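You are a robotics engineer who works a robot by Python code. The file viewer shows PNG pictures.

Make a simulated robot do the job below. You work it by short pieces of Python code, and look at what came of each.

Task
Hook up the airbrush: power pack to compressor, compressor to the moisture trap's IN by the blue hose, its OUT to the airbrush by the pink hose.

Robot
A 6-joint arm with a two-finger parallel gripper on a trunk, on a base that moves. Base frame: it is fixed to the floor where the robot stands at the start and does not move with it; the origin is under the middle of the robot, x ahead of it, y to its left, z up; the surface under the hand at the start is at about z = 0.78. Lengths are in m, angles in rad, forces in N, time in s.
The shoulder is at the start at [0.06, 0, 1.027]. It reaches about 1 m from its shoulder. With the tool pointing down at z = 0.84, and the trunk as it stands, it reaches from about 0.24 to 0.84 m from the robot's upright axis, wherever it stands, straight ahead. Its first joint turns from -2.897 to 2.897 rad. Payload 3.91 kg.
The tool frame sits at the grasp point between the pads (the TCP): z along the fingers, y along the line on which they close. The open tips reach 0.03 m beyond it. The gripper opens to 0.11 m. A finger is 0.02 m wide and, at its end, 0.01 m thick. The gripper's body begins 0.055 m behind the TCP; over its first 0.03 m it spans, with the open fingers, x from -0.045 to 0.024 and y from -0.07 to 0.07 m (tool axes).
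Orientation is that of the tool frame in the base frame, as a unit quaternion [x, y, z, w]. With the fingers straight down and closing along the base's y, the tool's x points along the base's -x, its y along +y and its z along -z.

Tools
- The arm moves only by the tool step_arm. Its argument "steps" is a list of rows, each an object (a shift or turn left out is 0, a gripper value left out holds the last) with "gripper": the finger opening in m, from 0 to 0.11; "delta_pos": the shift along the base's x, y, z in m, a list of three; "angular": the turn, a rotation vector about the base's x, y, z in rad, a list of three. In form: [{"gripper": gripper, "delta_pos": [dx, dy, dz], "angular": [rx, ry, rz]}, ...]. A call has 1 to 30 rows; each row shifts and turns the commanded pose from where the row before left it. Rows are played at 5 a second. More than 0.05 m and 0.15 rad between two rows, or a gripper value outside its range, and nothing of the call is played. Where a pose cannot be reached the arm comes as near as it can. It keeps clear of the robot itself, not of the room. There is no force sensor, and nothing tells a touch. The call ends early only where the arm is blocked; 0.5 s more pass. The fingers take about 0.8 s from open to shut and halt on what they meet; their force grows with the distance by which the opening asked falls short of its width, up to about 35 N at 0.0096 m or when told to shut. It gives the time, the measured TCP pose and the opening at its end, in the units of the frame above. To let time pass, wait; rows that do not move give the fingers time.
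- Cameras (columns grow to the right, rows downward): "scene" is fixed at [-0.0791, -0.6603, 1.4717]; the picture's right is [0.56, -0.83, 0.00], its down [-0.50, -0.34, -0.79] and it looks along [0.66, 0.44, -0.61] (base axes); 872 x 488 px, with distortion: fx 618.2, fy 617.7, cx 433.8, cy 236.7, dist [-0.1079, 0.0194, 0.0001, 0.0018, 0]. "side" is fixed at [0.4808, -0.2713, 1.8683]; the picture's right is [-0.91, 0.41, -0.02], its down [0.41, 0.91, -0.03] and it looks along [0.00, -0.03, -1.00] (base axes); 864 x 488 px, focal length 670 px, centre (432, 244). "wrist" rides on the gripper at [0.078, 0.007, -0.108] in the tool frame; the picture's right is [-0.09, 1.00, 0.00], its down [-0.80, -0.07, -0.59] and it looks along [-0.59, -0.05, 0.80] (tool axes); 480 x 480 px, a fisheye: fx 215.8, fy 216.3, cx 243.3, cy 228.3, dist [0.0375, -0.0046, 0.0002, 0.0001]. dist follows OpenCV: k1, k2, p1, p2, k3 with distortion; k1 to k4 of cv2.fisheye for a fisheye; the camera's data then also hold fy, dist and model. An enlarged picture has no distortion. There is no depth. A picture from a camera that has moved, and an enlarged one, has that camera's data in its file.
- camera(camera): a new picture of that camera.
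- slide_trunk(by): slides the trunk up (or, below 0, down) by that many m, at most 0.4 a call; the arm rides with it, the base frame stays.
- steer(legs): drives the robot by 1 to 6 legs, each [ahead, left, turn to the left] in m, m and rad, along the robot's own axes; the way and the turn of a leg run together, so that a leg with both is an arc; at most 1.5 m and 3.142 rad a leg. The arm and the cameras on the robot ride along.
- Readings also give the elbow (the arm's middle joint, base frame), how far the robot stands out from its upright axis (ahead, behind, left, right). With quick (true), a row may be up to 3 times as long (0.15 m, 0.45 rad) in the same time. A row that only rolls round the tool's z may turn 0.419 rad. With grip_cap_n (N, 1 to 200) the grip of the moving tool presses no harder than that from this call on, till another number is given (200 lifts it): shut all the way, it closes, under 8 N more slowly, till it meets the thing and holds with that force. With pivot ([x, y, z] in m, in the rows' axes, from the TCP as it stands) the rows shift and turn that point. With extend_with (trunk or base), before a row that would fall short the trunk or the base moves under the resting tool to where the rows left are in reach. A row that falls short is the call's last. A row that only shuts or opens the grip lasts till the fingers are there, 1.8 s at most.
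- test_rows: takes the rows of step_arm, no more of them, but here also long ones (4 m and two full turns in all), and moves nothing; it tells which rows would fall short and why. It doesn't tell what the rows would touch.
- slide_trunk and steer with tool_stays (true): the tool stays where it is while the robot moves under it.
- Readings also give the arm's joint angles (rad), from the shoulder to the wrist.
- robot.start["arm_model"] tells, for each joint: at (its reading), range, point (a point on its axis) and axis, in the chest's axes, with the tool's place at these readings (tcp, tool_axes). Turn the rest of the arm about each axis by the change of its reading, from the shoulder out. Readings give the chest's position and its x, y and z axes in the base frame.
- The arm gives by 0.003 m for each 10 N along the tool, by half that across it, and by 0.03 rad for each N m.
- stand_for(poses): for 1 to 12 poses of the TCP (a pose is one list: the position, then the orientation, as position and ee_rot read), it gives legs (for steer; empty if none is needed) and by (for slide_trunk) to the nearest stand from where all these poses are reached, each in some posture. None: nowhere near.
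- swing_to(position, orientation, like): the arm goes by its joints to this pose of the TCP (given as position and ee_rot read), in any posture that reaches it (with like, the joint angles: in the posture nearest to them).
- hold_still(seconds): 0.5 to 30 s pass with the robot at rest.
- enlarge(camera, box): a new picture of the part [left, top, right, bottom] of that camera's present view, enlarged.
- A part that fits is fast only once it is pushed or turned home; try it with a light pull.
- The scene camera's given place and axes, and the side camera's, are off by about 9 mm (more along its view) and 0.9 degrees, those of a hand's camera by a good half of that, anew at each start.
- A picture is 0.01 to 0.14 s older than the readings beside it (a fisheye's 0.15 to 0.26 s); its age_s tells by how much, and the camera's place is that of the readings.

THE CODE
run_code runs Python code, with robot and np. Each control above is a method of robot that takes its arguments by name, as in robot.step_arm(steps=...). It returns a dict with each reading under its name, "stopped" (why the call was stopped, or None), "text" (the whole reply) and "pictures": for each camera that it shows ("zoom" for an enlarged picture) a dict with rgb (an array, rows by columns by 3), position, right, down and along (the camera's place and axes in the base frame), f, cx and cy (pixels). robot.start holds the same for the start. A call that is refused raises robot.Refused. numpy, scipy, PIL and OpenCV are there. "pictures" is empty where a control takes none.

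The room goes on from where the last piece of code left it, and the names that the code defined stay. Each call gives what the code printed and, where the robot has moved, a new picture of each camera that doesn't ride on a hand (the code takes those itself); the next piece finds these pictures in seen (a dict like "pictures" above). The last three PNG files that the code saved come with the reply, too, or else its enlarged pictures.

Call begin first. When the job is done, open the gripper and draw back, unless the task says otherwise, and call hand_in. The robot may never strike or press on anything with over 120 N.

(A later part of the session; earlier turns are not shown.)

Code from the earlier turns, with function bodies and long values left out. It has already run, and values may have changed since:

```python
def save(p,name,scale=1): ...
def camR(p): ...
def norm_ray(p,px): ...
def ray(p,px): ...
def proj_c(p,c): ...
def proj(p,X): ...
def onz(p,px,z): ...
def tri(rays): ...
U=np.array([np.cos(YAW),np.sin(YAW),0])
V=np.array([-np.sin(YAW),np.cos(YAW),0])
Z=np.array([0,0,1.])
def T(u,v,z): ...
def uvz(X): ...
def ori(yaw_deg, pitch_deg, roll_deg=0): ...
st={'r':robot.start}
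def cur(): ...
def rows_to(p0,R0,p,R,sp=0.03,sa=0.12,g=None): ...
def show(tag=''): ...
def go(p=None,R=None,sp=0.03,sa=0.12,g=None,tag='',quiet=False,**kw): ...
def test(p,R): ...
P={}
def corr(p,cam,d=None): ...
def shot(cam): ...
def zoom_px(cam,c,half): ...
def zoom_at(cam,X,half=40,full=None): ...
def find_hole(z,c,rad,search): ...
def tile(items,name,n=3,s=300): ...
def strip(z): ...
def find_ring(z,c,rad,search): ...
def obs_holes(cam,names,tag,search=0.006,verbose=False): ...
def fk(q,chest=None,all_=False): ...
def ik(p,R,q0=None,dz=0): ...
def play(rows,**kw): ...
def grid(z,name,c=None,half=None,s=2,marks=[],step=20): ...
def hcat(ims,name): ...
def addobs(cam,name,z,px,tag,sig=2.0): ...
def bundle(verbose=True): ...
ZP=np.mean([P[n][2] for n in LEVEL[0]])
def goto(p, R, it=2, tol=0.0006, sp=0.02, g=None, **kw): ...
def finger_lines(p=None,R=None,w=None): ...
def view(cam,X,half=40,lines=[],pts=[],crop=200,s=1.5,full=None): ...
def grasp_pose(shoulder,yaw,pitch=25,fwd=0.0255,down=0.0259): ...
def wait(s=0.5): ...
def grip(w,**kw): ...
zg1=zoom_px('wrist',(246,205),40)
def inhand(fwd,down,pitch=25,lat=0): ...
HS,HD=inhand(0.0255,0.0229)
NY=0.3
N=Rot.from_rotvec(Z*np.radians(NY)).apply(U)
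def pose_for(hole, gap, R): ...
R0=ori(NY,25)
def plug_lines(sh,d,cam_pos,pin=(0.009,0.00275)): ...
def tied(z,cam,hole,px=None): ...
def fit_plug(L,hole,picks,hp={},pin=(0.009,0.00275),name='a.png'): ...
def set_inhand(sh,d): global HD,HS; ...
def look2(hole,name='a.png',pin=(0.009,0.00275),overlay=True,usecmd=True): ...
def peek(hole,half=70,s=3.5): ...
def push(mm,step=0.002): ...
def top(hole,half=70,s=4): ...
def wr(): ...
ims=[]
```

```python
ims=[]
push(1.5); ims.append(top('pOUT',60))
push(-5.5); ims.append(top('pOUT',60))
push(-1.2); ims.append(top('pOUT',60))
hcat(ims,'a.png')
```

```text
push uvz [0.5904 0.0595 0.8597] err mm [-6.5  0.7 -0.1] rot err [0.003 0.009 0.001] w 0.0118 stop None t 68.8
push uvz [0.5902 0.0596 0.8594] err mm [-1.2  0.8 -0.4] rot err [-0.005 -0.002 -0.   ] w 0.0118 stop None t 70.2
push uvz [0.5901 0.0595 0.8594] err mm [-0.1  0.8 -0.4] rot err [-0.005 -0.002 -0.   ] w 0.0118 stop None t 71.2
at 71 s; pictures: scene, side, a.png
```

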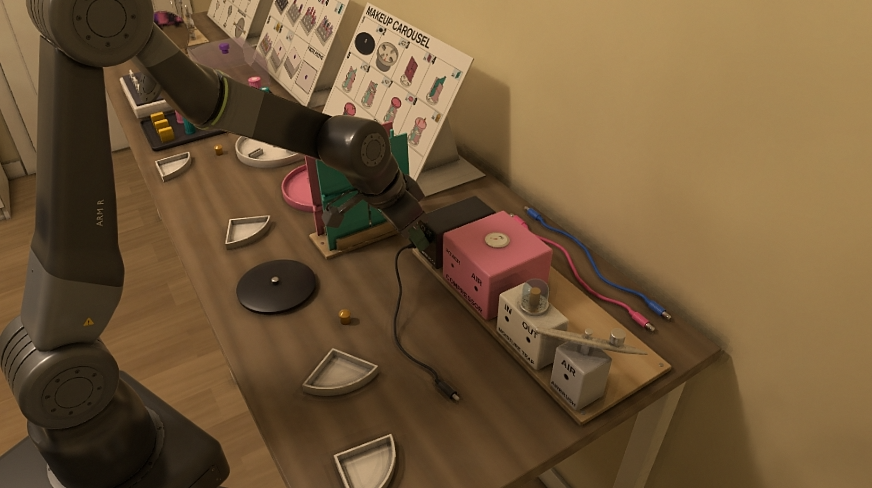

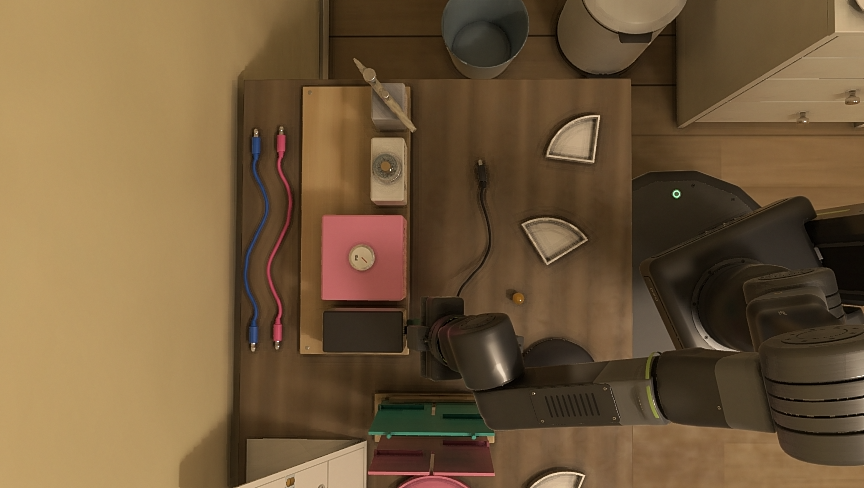

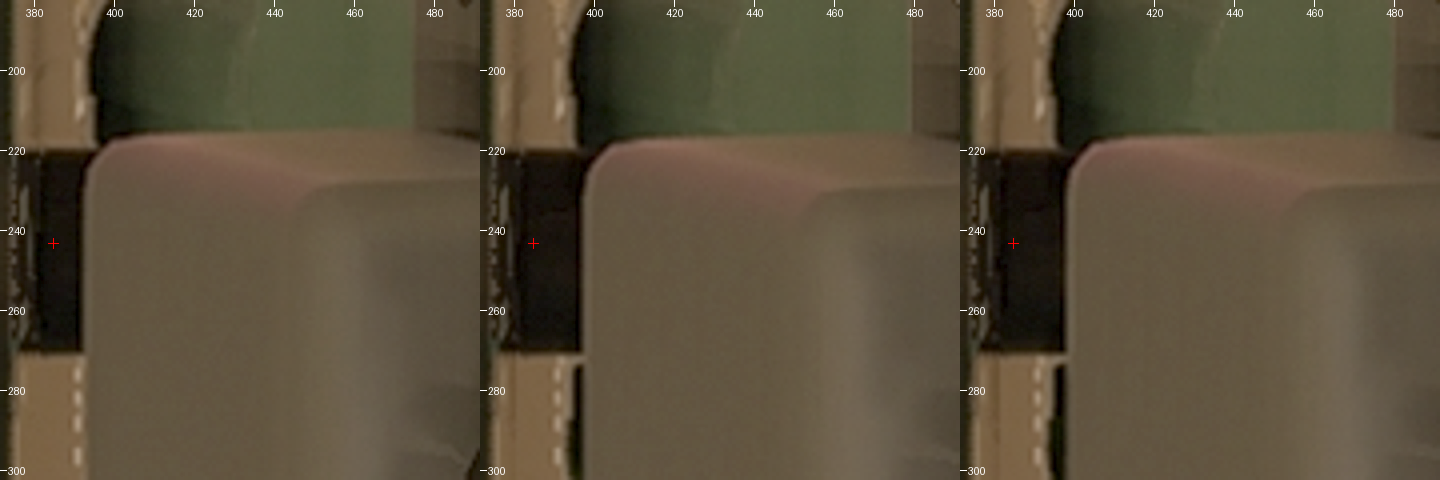

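```python
push(1.2); grip(0.03)
go(st['cp']-0.03*st['cR'][:,2],sp=0.01,quiet=True)
go(st['cp']+0.04*Z-0.02*U,sp=0.02); wait()
i1=peek('pOUT',80,3); i2=top('pOUT',80,3)
go(T(0.45,-0.06,0.93),ori(-30,25)); wait()
zB=zoom_px('side',(481,172),40)
hcat([i1,i2,grid(zB,None,(432,244),120,2)],'a.png')
```

```text
push uvz [0.5901 0.0597 0.8594] err mm [-1.3  0.9 -0.4] rot err [-0.004 -0.002  0.002] w 0.0118 stop None t 72.1
width 0.0297
 uvz [0.5575 0.0577 0.9269] err mm [-1.2 -1.  -0.1] rot err [-0.004 -0.002  0.002] w 0.0297 stop None t 75.3
 uvz [ 0.4491 -0.0597  0.9294] err mm [-0.9  0.3 -0.6] rot err [-0.001 -0.003 -0.   ] w 0.0297 stop None t 77.5
at 78 s; pictures: scene, side, a.png
```

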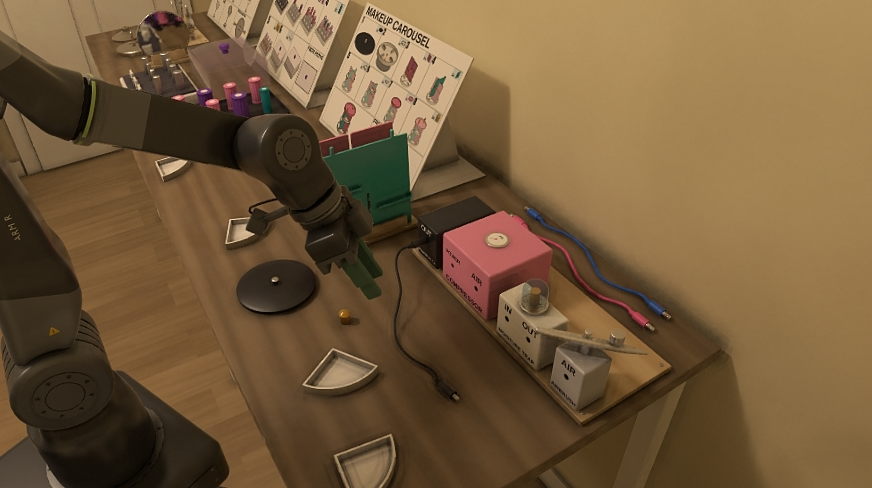

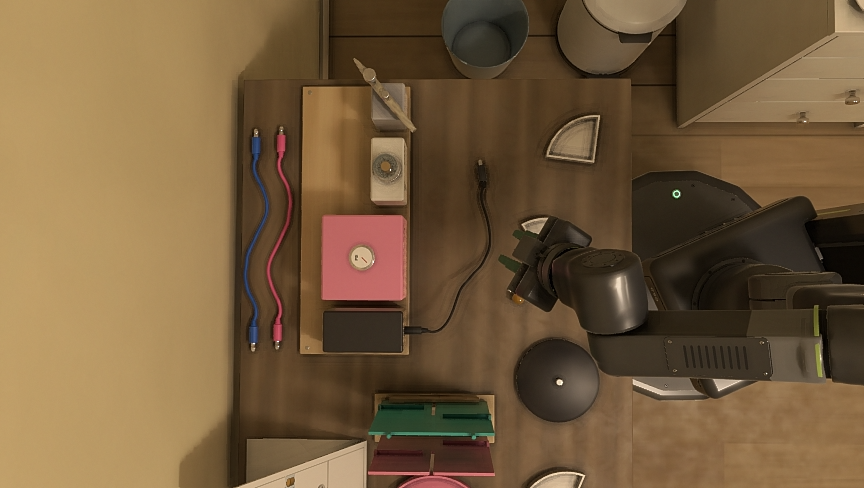

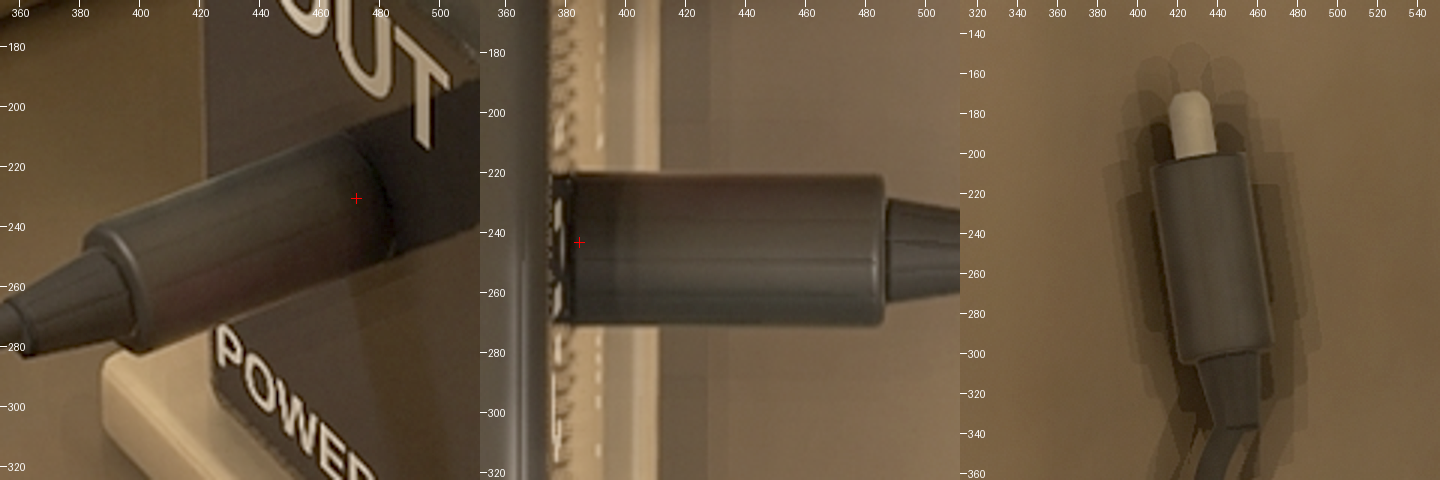

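```python
def plug_from_side(z,tip,sh,back,zz=None):
    zz=ZP if zz is None else zz
    c=corr(z,'side'); a,b,t=onz(c,sh,zz),onz(c,back,zz),onz(c,tip,zz); d=t-b; yaw=np.degrees(np.arctan2(d@V,d@U))
    print('shoulder',uvz(a),'yaw',round(yaw,1),'len',np.linalg.norm(a-b).round(4)); return a,yaw
shB,yB=plug_from_side(zB,(425.5,169),(430.5,203),(444.5,301.5))
DOWN=0.8124-ZP
pg,Rg=grasp_pose(shB,yB,down=DOWN); pg=pg+0.0005*U
go(pg+0.08*Z,Rg,g=0.03)
go(pg+0.016*Z,Rg,sp=0.02); wait()
full=shot('wrist'); cp_=corr(full,'wrist')['position']; dB=-(Rg[:,0]-Rg[2,0]*Z); dB/=np.linalg.norm(dB)
z1,i1=view('wrist',shB-0.013*dB+0.008*Z,40,plug_lines(shB,dB,cp_),[],240,1.5,full)
i1.save('a.png')
```

```text
shoulder [ 0.4989 -0.2001  0.7891] yaw -81.5 len 0.0263
 uvz [ 0.4936 -0.1744  0.8913] err mm [-2.1  0.5 -1.1] rot err [-0.002 -0.001 -0.001] w 0.0297 stop None t 80.1
 uvz [ 0.4941 -0.1749  0.8288] err mm [-1.6  0.   0.4] rot err [-0.     0.    -0.001] w 0.0297 stop None t 82.1
at 83 s; pictures: scene, side, a.png
```

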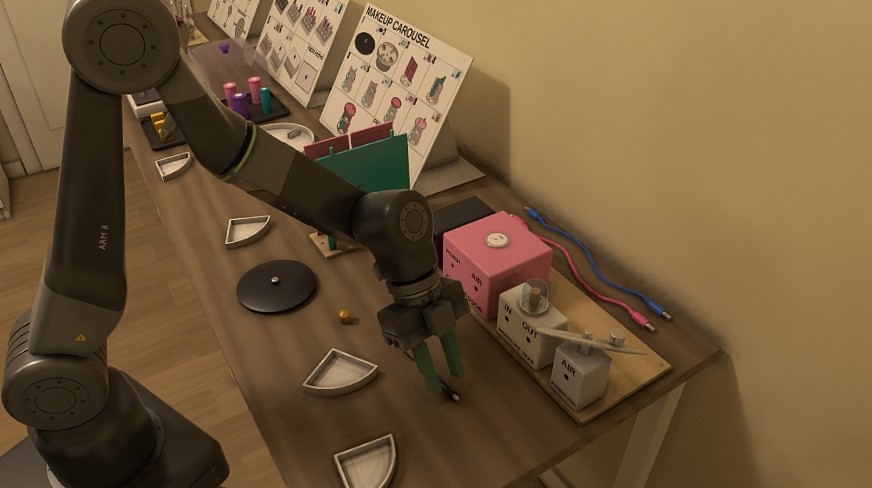

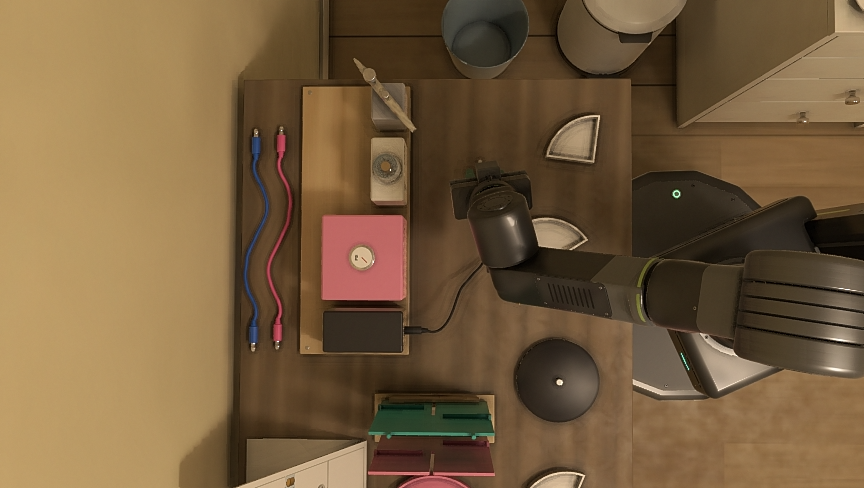

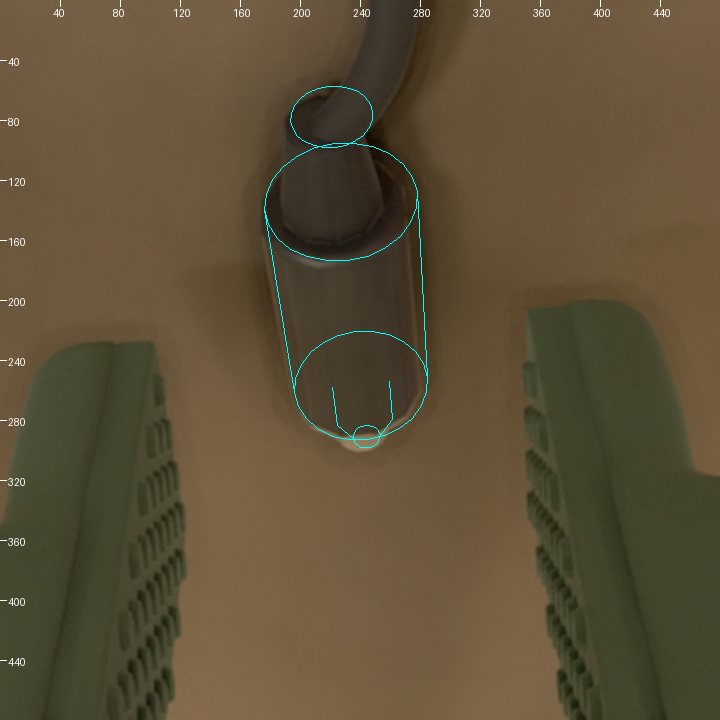

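```python
go(pg,Rg,sp=0.008); grip(0.018); grip(0.0)
go(st['cp']+0.04*Z,sp=0.012); wait(); i1=wr()
go(T(0.535,-0.13,0.862),ori(-35,25),sp=0.012,sa=0.1)
go(T(0.56,-0.085,0.861),ori(NY,25),sp=0.012,sa=0.1); wait()
hcat([i1,grid(zg1,None,(240,240),140,2)],'a.png')
save(shot('wrist'),'w.png',1.5)
```

```text
uvz [ 0.4945 -0.1736  0.8131] err mm [-1.2  1.3  0.7] rot err [-0.     0.    -0.001] w 0.0297 stop None t 83.3
width 0.0179
width 0.0114
 uvz [ 0.4932 -0.1752  0.8515] err mm [-2.5 -0.3 -0.9] rot err [0.002 0.001 0.   ] w 0.0114 stop None t 87.1
 uvz [ 0.5338 -0.1308  0.8632] err mm [-1.2 -0.8  1.2] rot err [-0.004 -0.001 -0.   ] w 0.0114 stop None t 90.1
 uvz [ 0.5594 -0.0843  0.8615] err mm [-0.6  0.7  0.5] rot err [-0.002 -0.     0.003] w 0.0114 stop None t 91.8
at 92 s; pictures: scene, side, a.png, w.png
```

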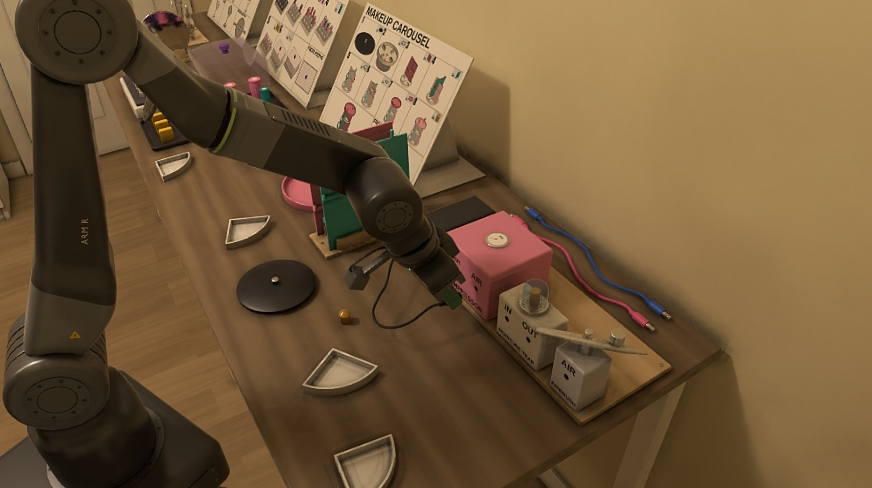

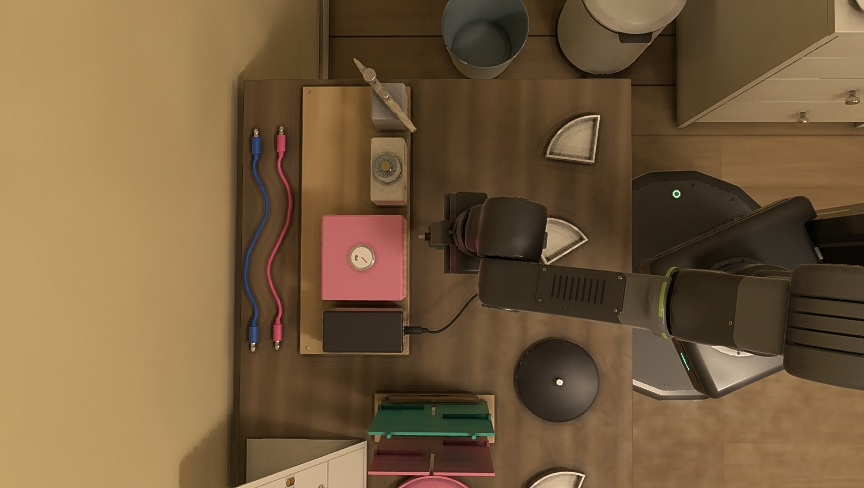

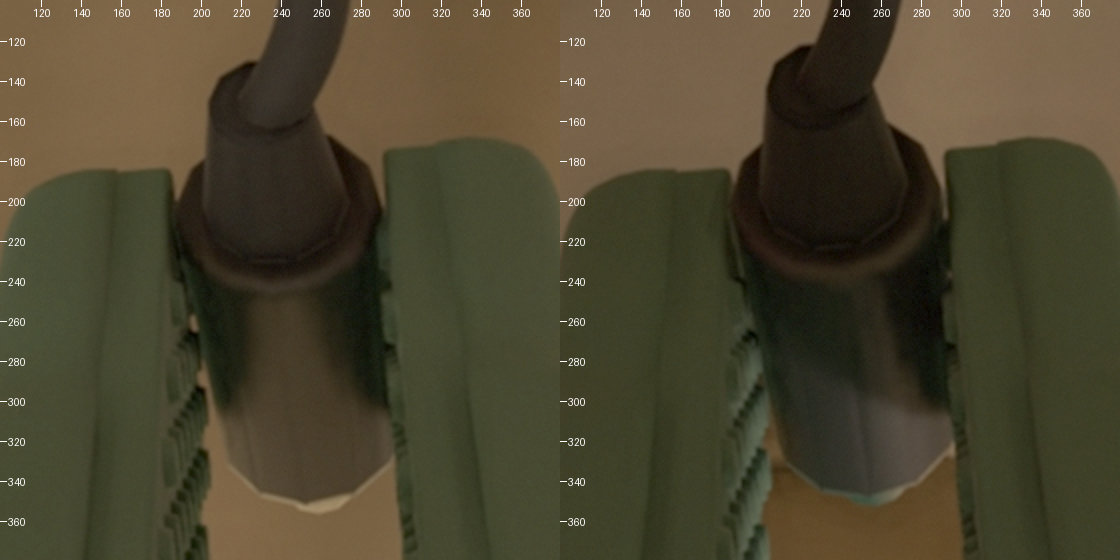

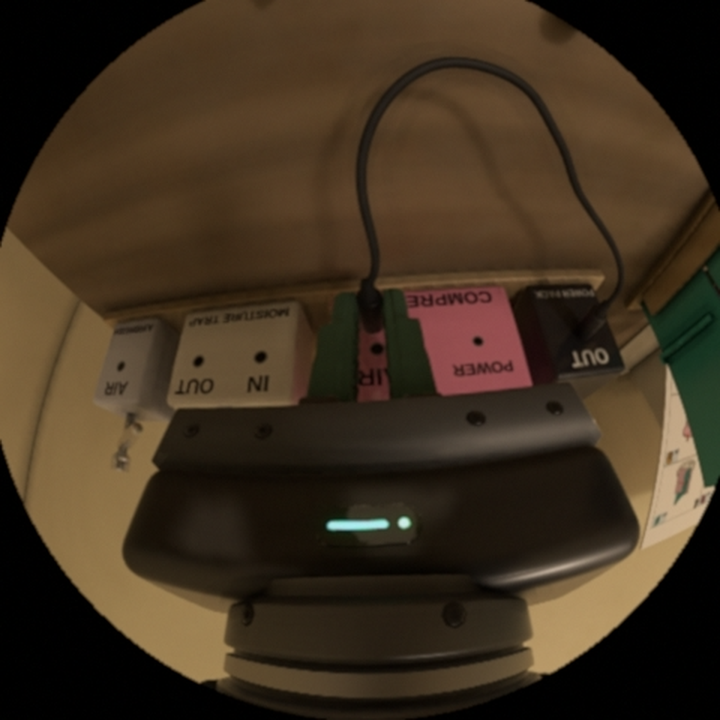

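```python
go(T(0.569,-0.07,0.860),sp=0.01,quiet=True)
go(pose_for(P['POWER'],0.022,R0),R0,sp=0.01); wait()
save(shot('wrist'),'w.png',1.5)
L=look2('POWER')
```

```text
uvz [ 0.5673 -0.0175  0.8595] err mm [-1.5  2.1 -0.5] rot err [-0.002 -0.003  0.001] w 0.0113 stop None t 94.6
at 95 s; pictures: scene, side, w.png, a.png
```

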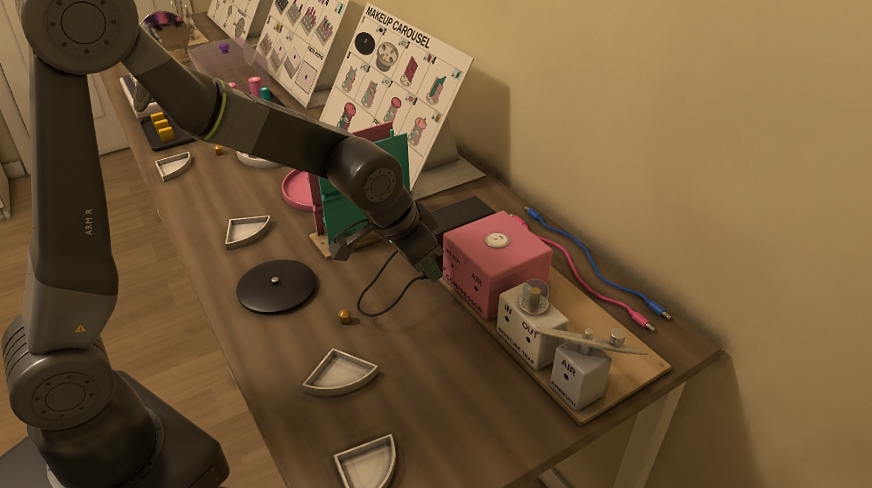

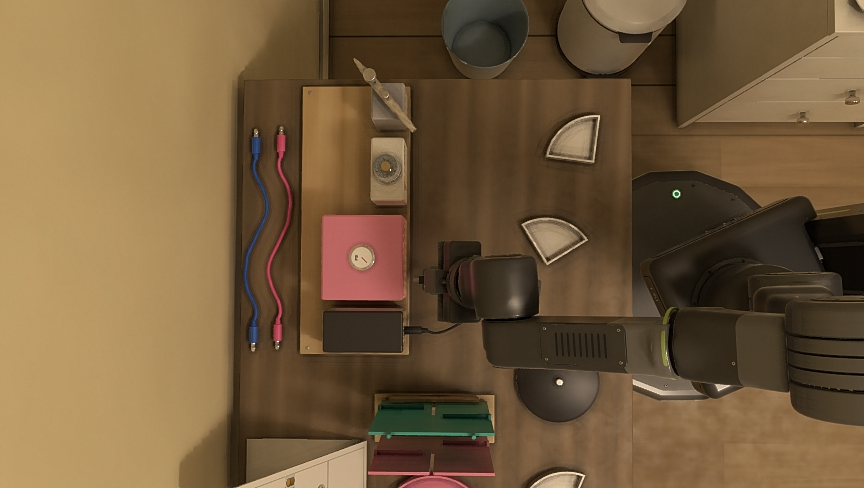

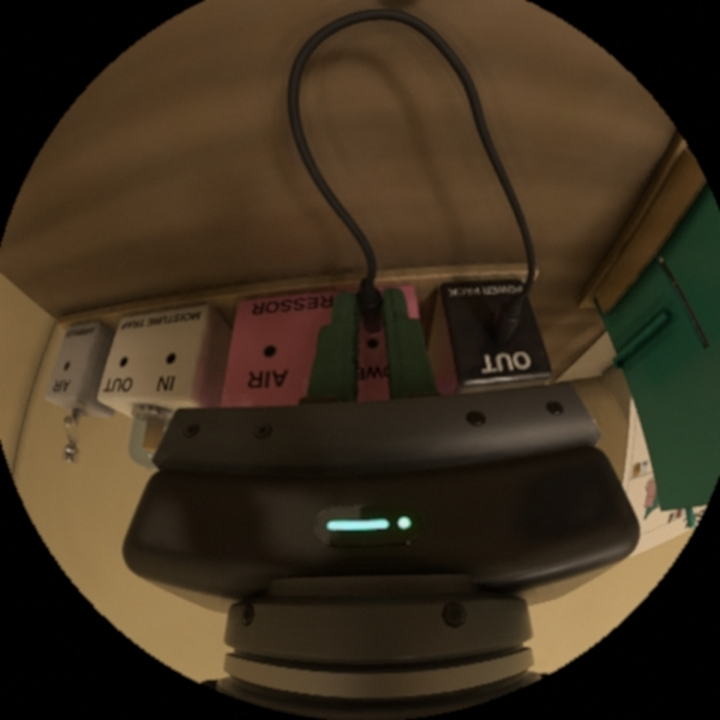

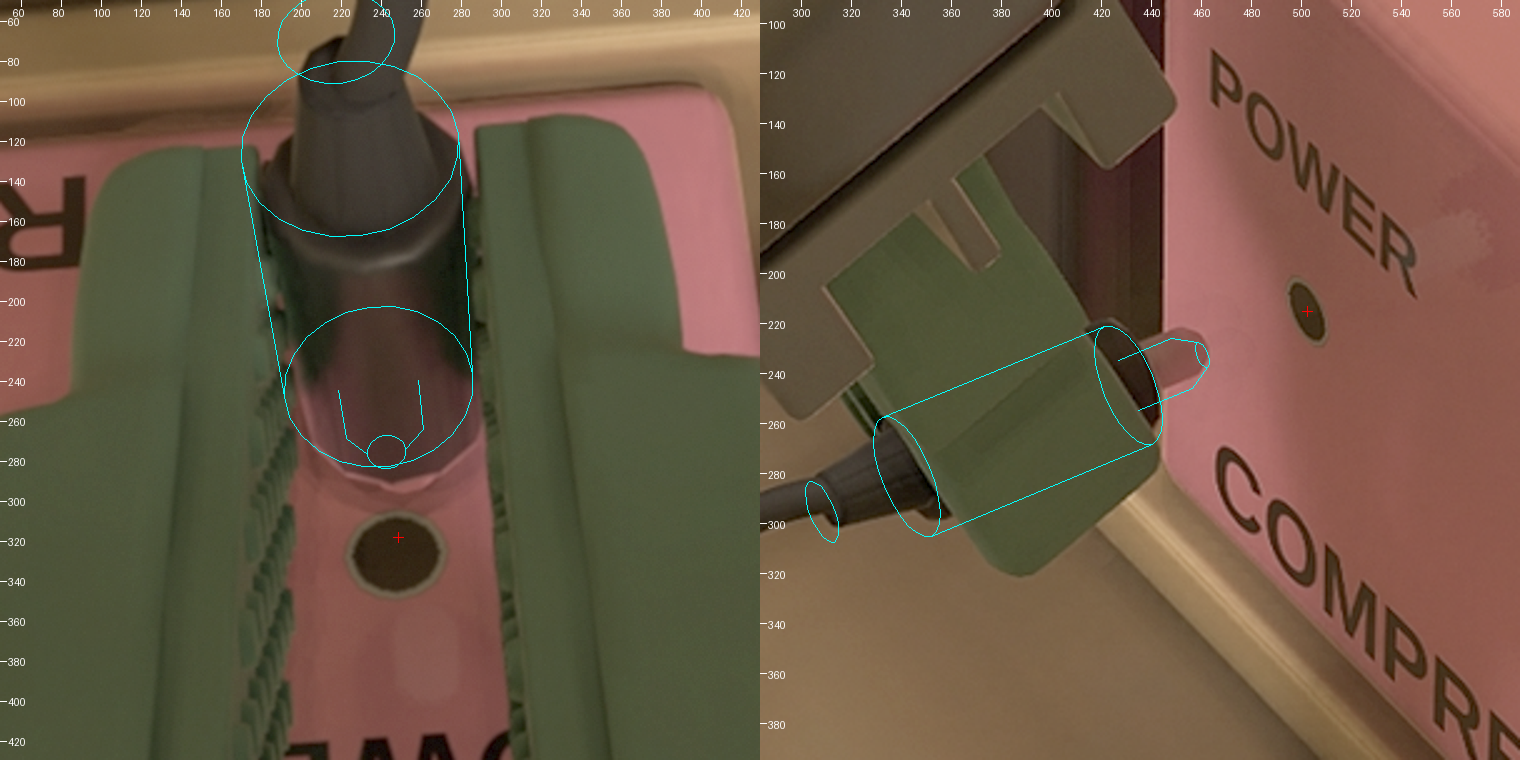

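```python
sh,d=fit_plug(L,'POWER',[('scene',0.009,(460.5,229)),('wrist',0.009,(247,287.5)),('wrist',-0.0266,(232,141)),('scene',-0.0266,(343,277))],name='a.png')
set_inhand(sh,d)
def axisview(hole,s=4):
    z=zoom_at('scene',P[hole]-0.012*N,40); zc=corr(z,'scene'); c=proj(zc,P[hole]-0.008*N)
    i1=grid(z,None,c,70,s,[(np.array([proj(zc,P[hole]-a*N) for a in (0,0.03)]),'cyan')])
    return i1
def tip_pose(hole,gap,R,pin):  # put the pin's tip on the axis
    return P[hole]-(gap-pin)*N-R@(HS+pin*HD)
go(tip_pose('POWER',0.012,st['cR'],0.009),sp=0.005); wait()
hcat([axisview('POWER'),top('POWER'),grid(zoom_px('wrist',(246,212),40),None,(240,240),140,2)],'b.png')
```

```text
wrist hole px [247.6 326.7] shift mm [-0.59  0.26 -1.12]
res [ 0.09  0.01  0.09 -0.02  0.07 -0.08  0.01 -0.11  0.08 -0.1   0.02 -0.08]
tip rel hole (n,lat,z) mm [-12.31   0.77   0.28] dir deg (yaw,pitch) [-0.4  -0.24]
 uvz [ 0.5755 -0.0185  0.8608] err mm [-2.6  1.8  1. ] rot err [-0.002 -0.003  0.001] w 0.012 stop None t 96.0
at 96 s; pictures: scene, side, a.png, b.png
```

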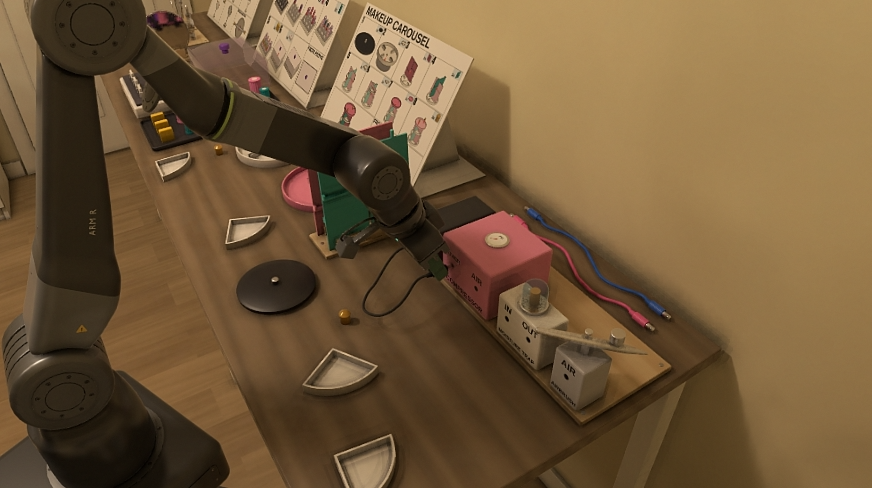

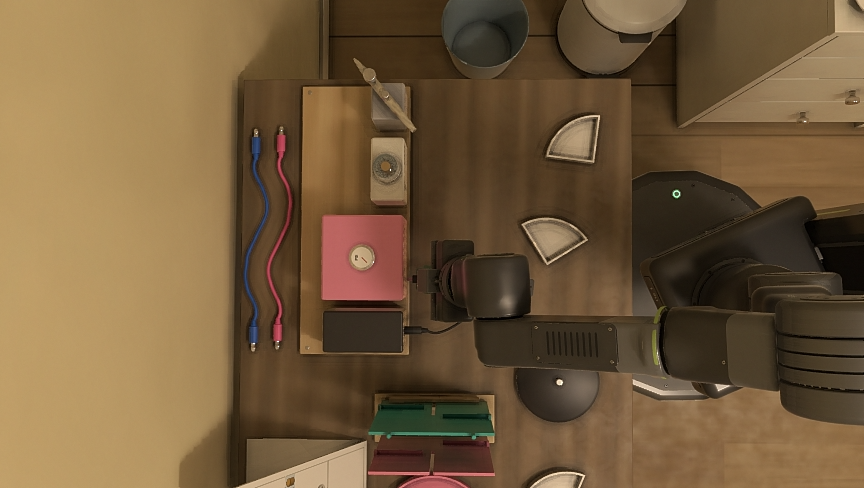

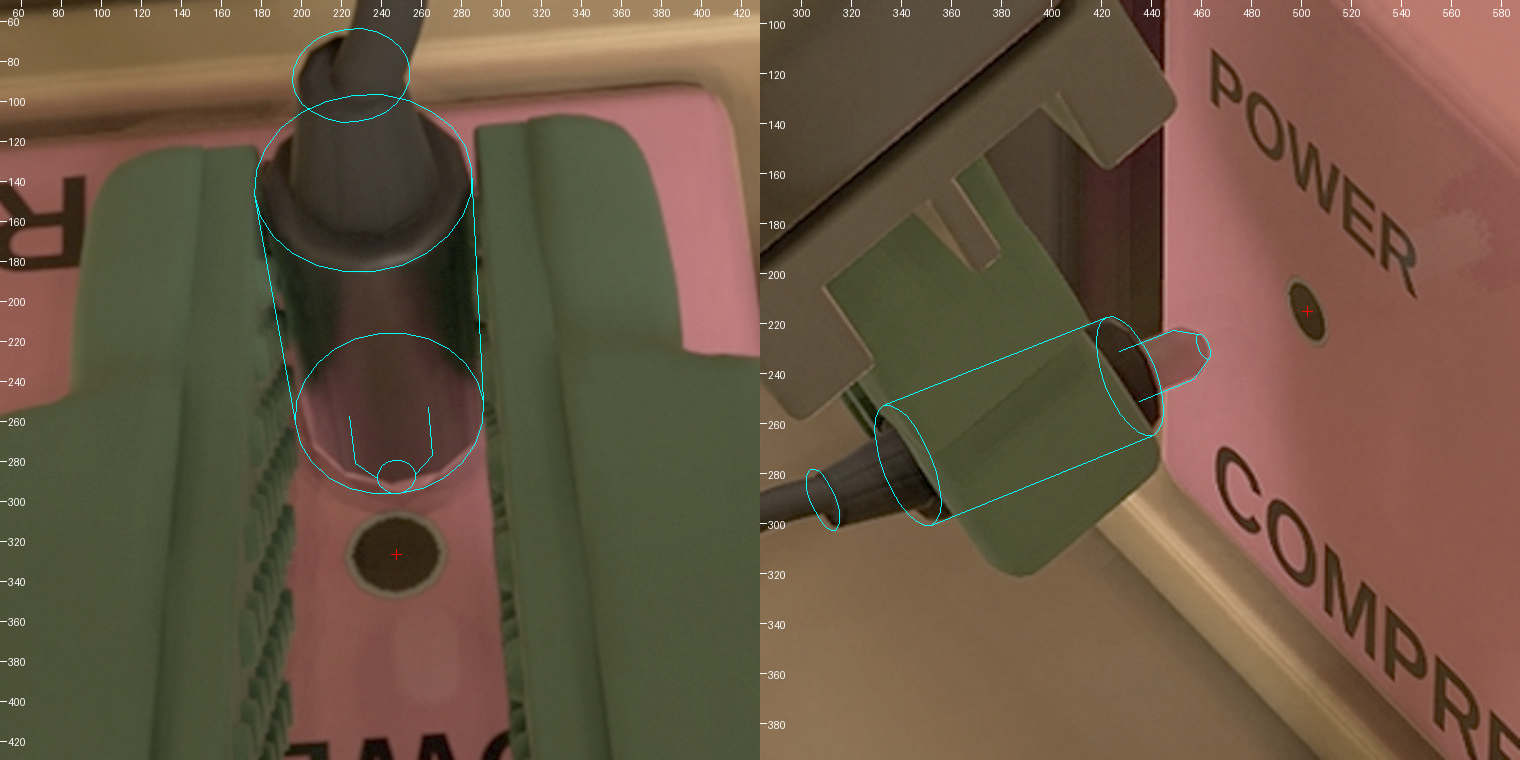

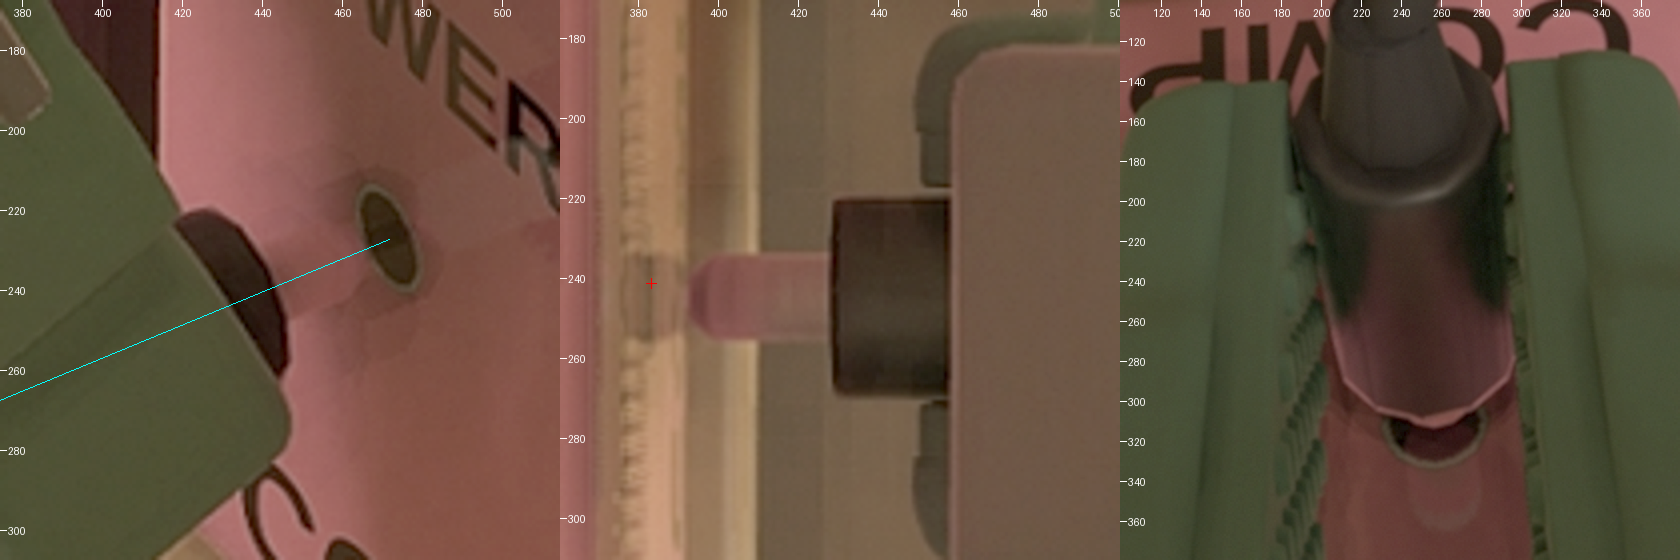

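```python
go(st['cp']-0.0003*Z-0.0002*V,quiet=True)
ims=[]
push(9); ims.append(top('POWER',60))
push(4); ims.append(top('POWER',60))
push(3); ims.append(top('POWER',60))
hcat(ims,'a.png')
```

```text
push uvz [ 0.5836 -0.0189  0.8616] err mm [-3.5  1.6  2.1] rot err [0.002 0.003 0.001] w 0.012 stop None t 98.5
push uvz [ 0.5845 -0.0194  0.8608] err mm [-6.6  1.   1.3] rot err [ 0.003  0.009 -0.001] w 0.012 stop None t 99.7
push uvz [ 0.5881 -0.0192  0.8605] err mm [-6.   1.2  1. ] rot err [ 0.003  0.007 -0.001] w 0.012 stop None t 100.7
at 101 s; pictures: scene, side, a.png
```

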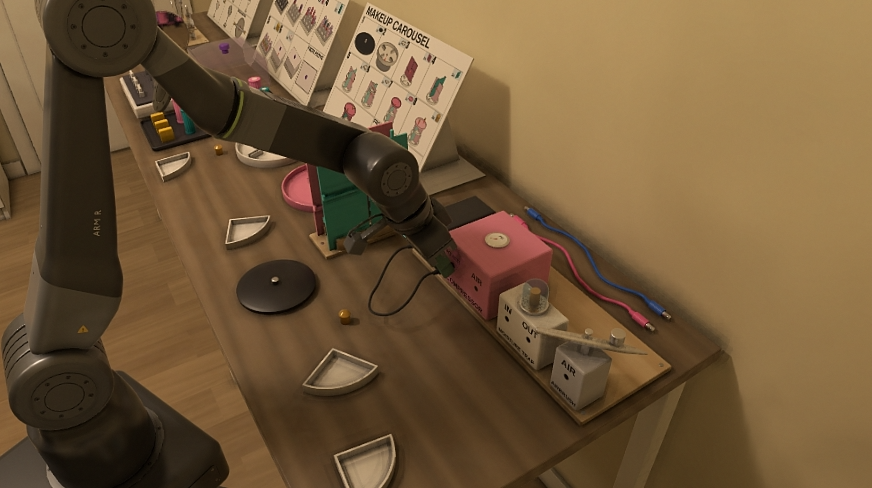

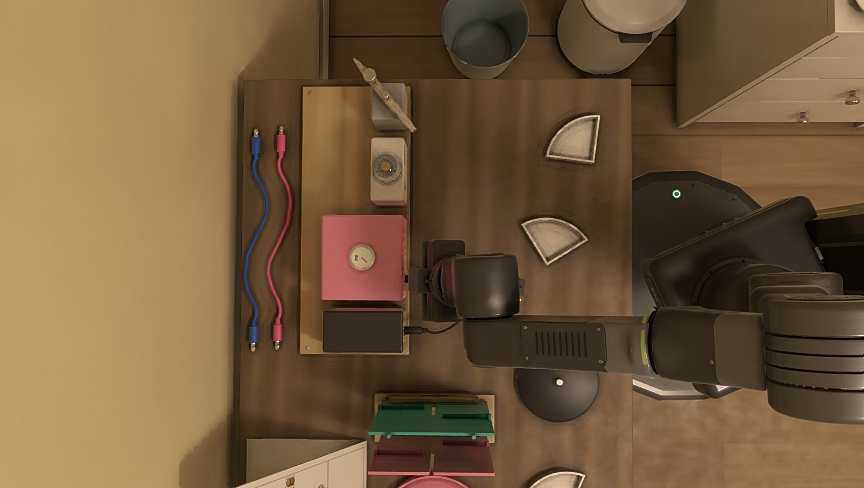

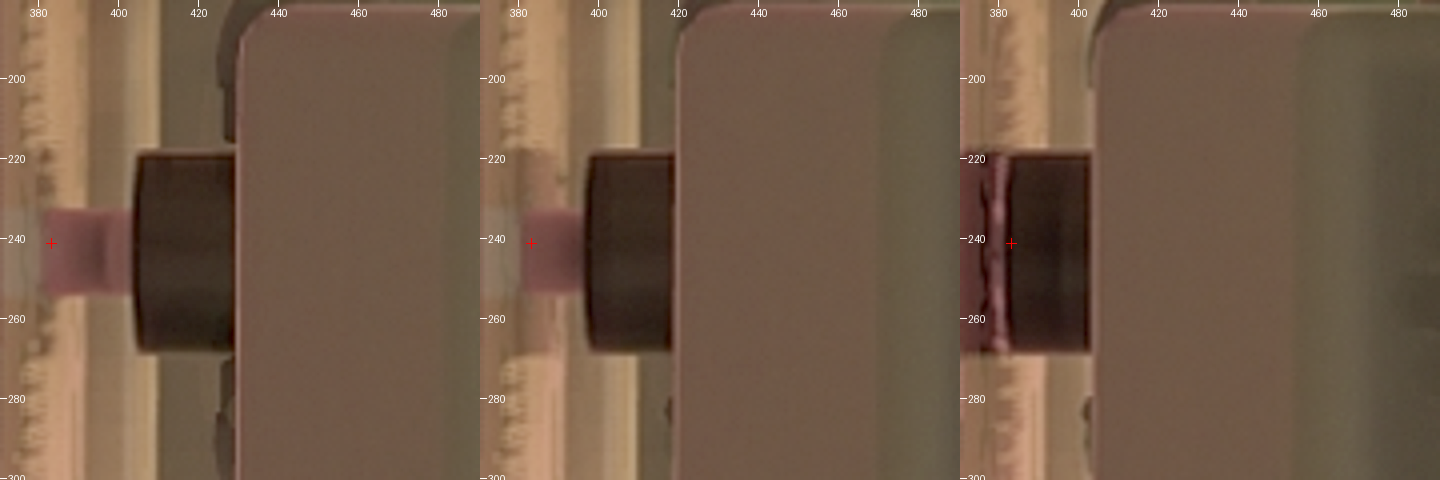

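```python
ims=[]
push(2); ims.append(top('POWER',60))
push(-5.7); ims.append(top('POWER',60))
push(-1.3); ims.append(top('POWER',60))
hcat(ims,'a.png')
```

```text
push uvz [ 0.5885 -0.0193  0.8605] err mm [-7.6  1.1  1. ] rot err [0.003 0.009 0.001] w 0.012 stop None t 101.7
push uvz [ 0.5882 -0.0192  0.8601] err mm [-2.2  1.2  0.6] rot err [-0.003 -0.002 -0.002] w 0.012 stop None t 103.2
push uvz [ 0.588  -0.0191  0.86  ] err mm [-1.1  1.3  0.5] rot err [-0.006 -0.006  0.   ] w 0.012 stop None t 104.0
at 104 s; pictures: scene, side, a.png
```

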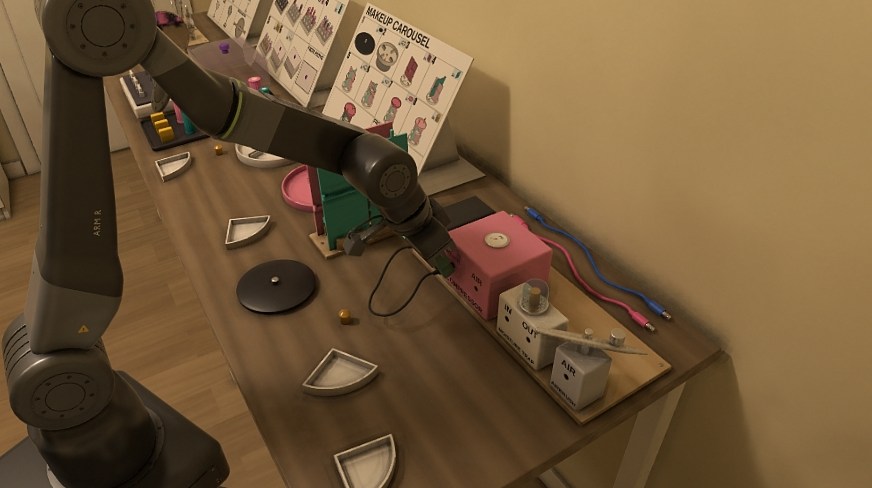

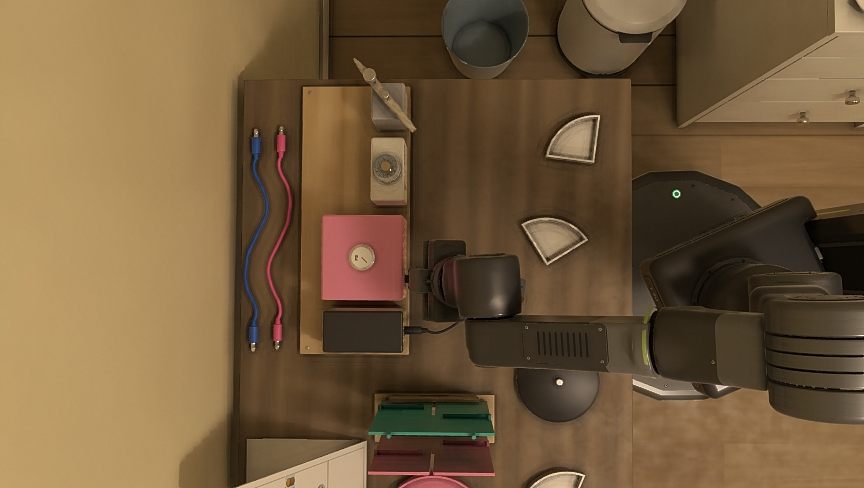

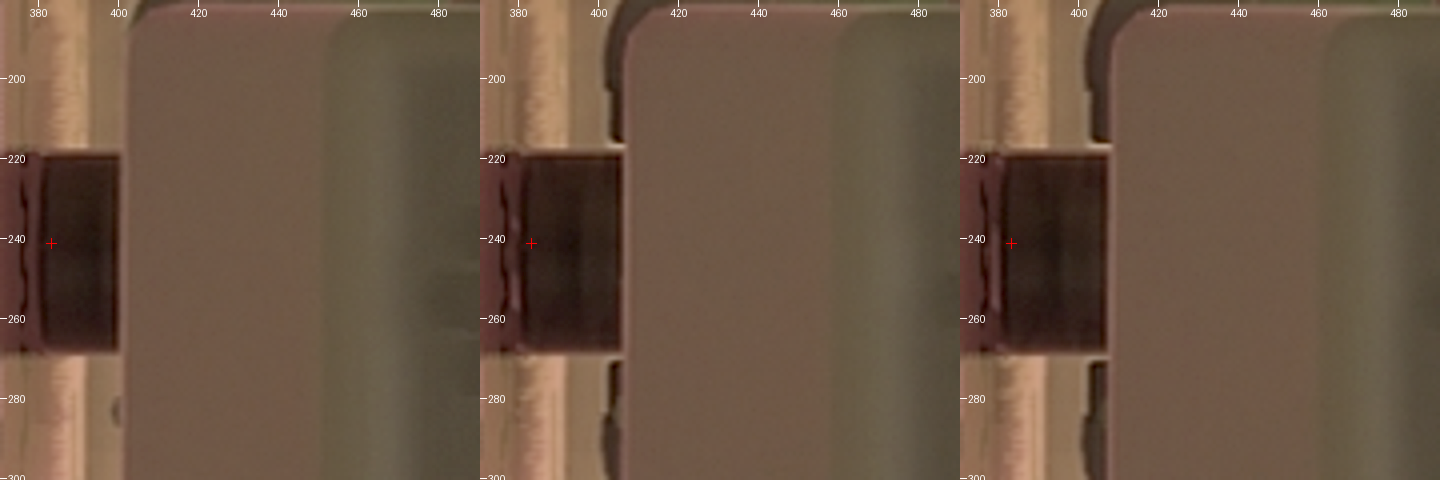

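```python
push(2.0); grip(0.03)
go(st['cp']-0.03*st['cR'][:,2],sp=0.01,quiet=True)
go(st['cp']+0.05*Z-0.02*U,sp=0.02); wait()
i1=peek('POWER',80,3); i2=top('POWER',80,3)
hcat([i1,i2],'a.png')
go(T(0.56,-0.10,1.02),ori(0,15))
go(T(0.70,-0.2,1.02),ori(0,15)); wait()
Wv=shot('wrist'); grid(Wv,'w.png',None,None,2,step=40)
zs=zoom_px('side',(280,130),80); grid(zs,'b.png',None,None,1.5,step=40)
```

```text
push uvz [ 0.5882 -0.0192  0.8602] err mm [-2.9  1.2  0.7] rot err [-0.001 -0.001 -0.001] w 0.012 stop None t 105.0
width 0.03
 uvz [ 0.5563 -0.0199  0.9376] err mm [-2.1  0.6  1. ] rot err [-0.001  0.001  0.001] w 0.03 stop None t 108.5
 uvz [ 0.5575 -0.0994  1.0209] err mm [-2.5  0.6  0.9] rot err [ 0.004  0.    -0.003] w 0.03 stop None t 110.3
 uvz [ 0.6978 -0.2004  1.0208] err mm [-2.2 -0.4  0.8] rot err [-0.002 -0.    -0.002] w 0.03 stop None t 112.0
at 112 s; pictures: scene, side, a.png, w.png, b.png
```

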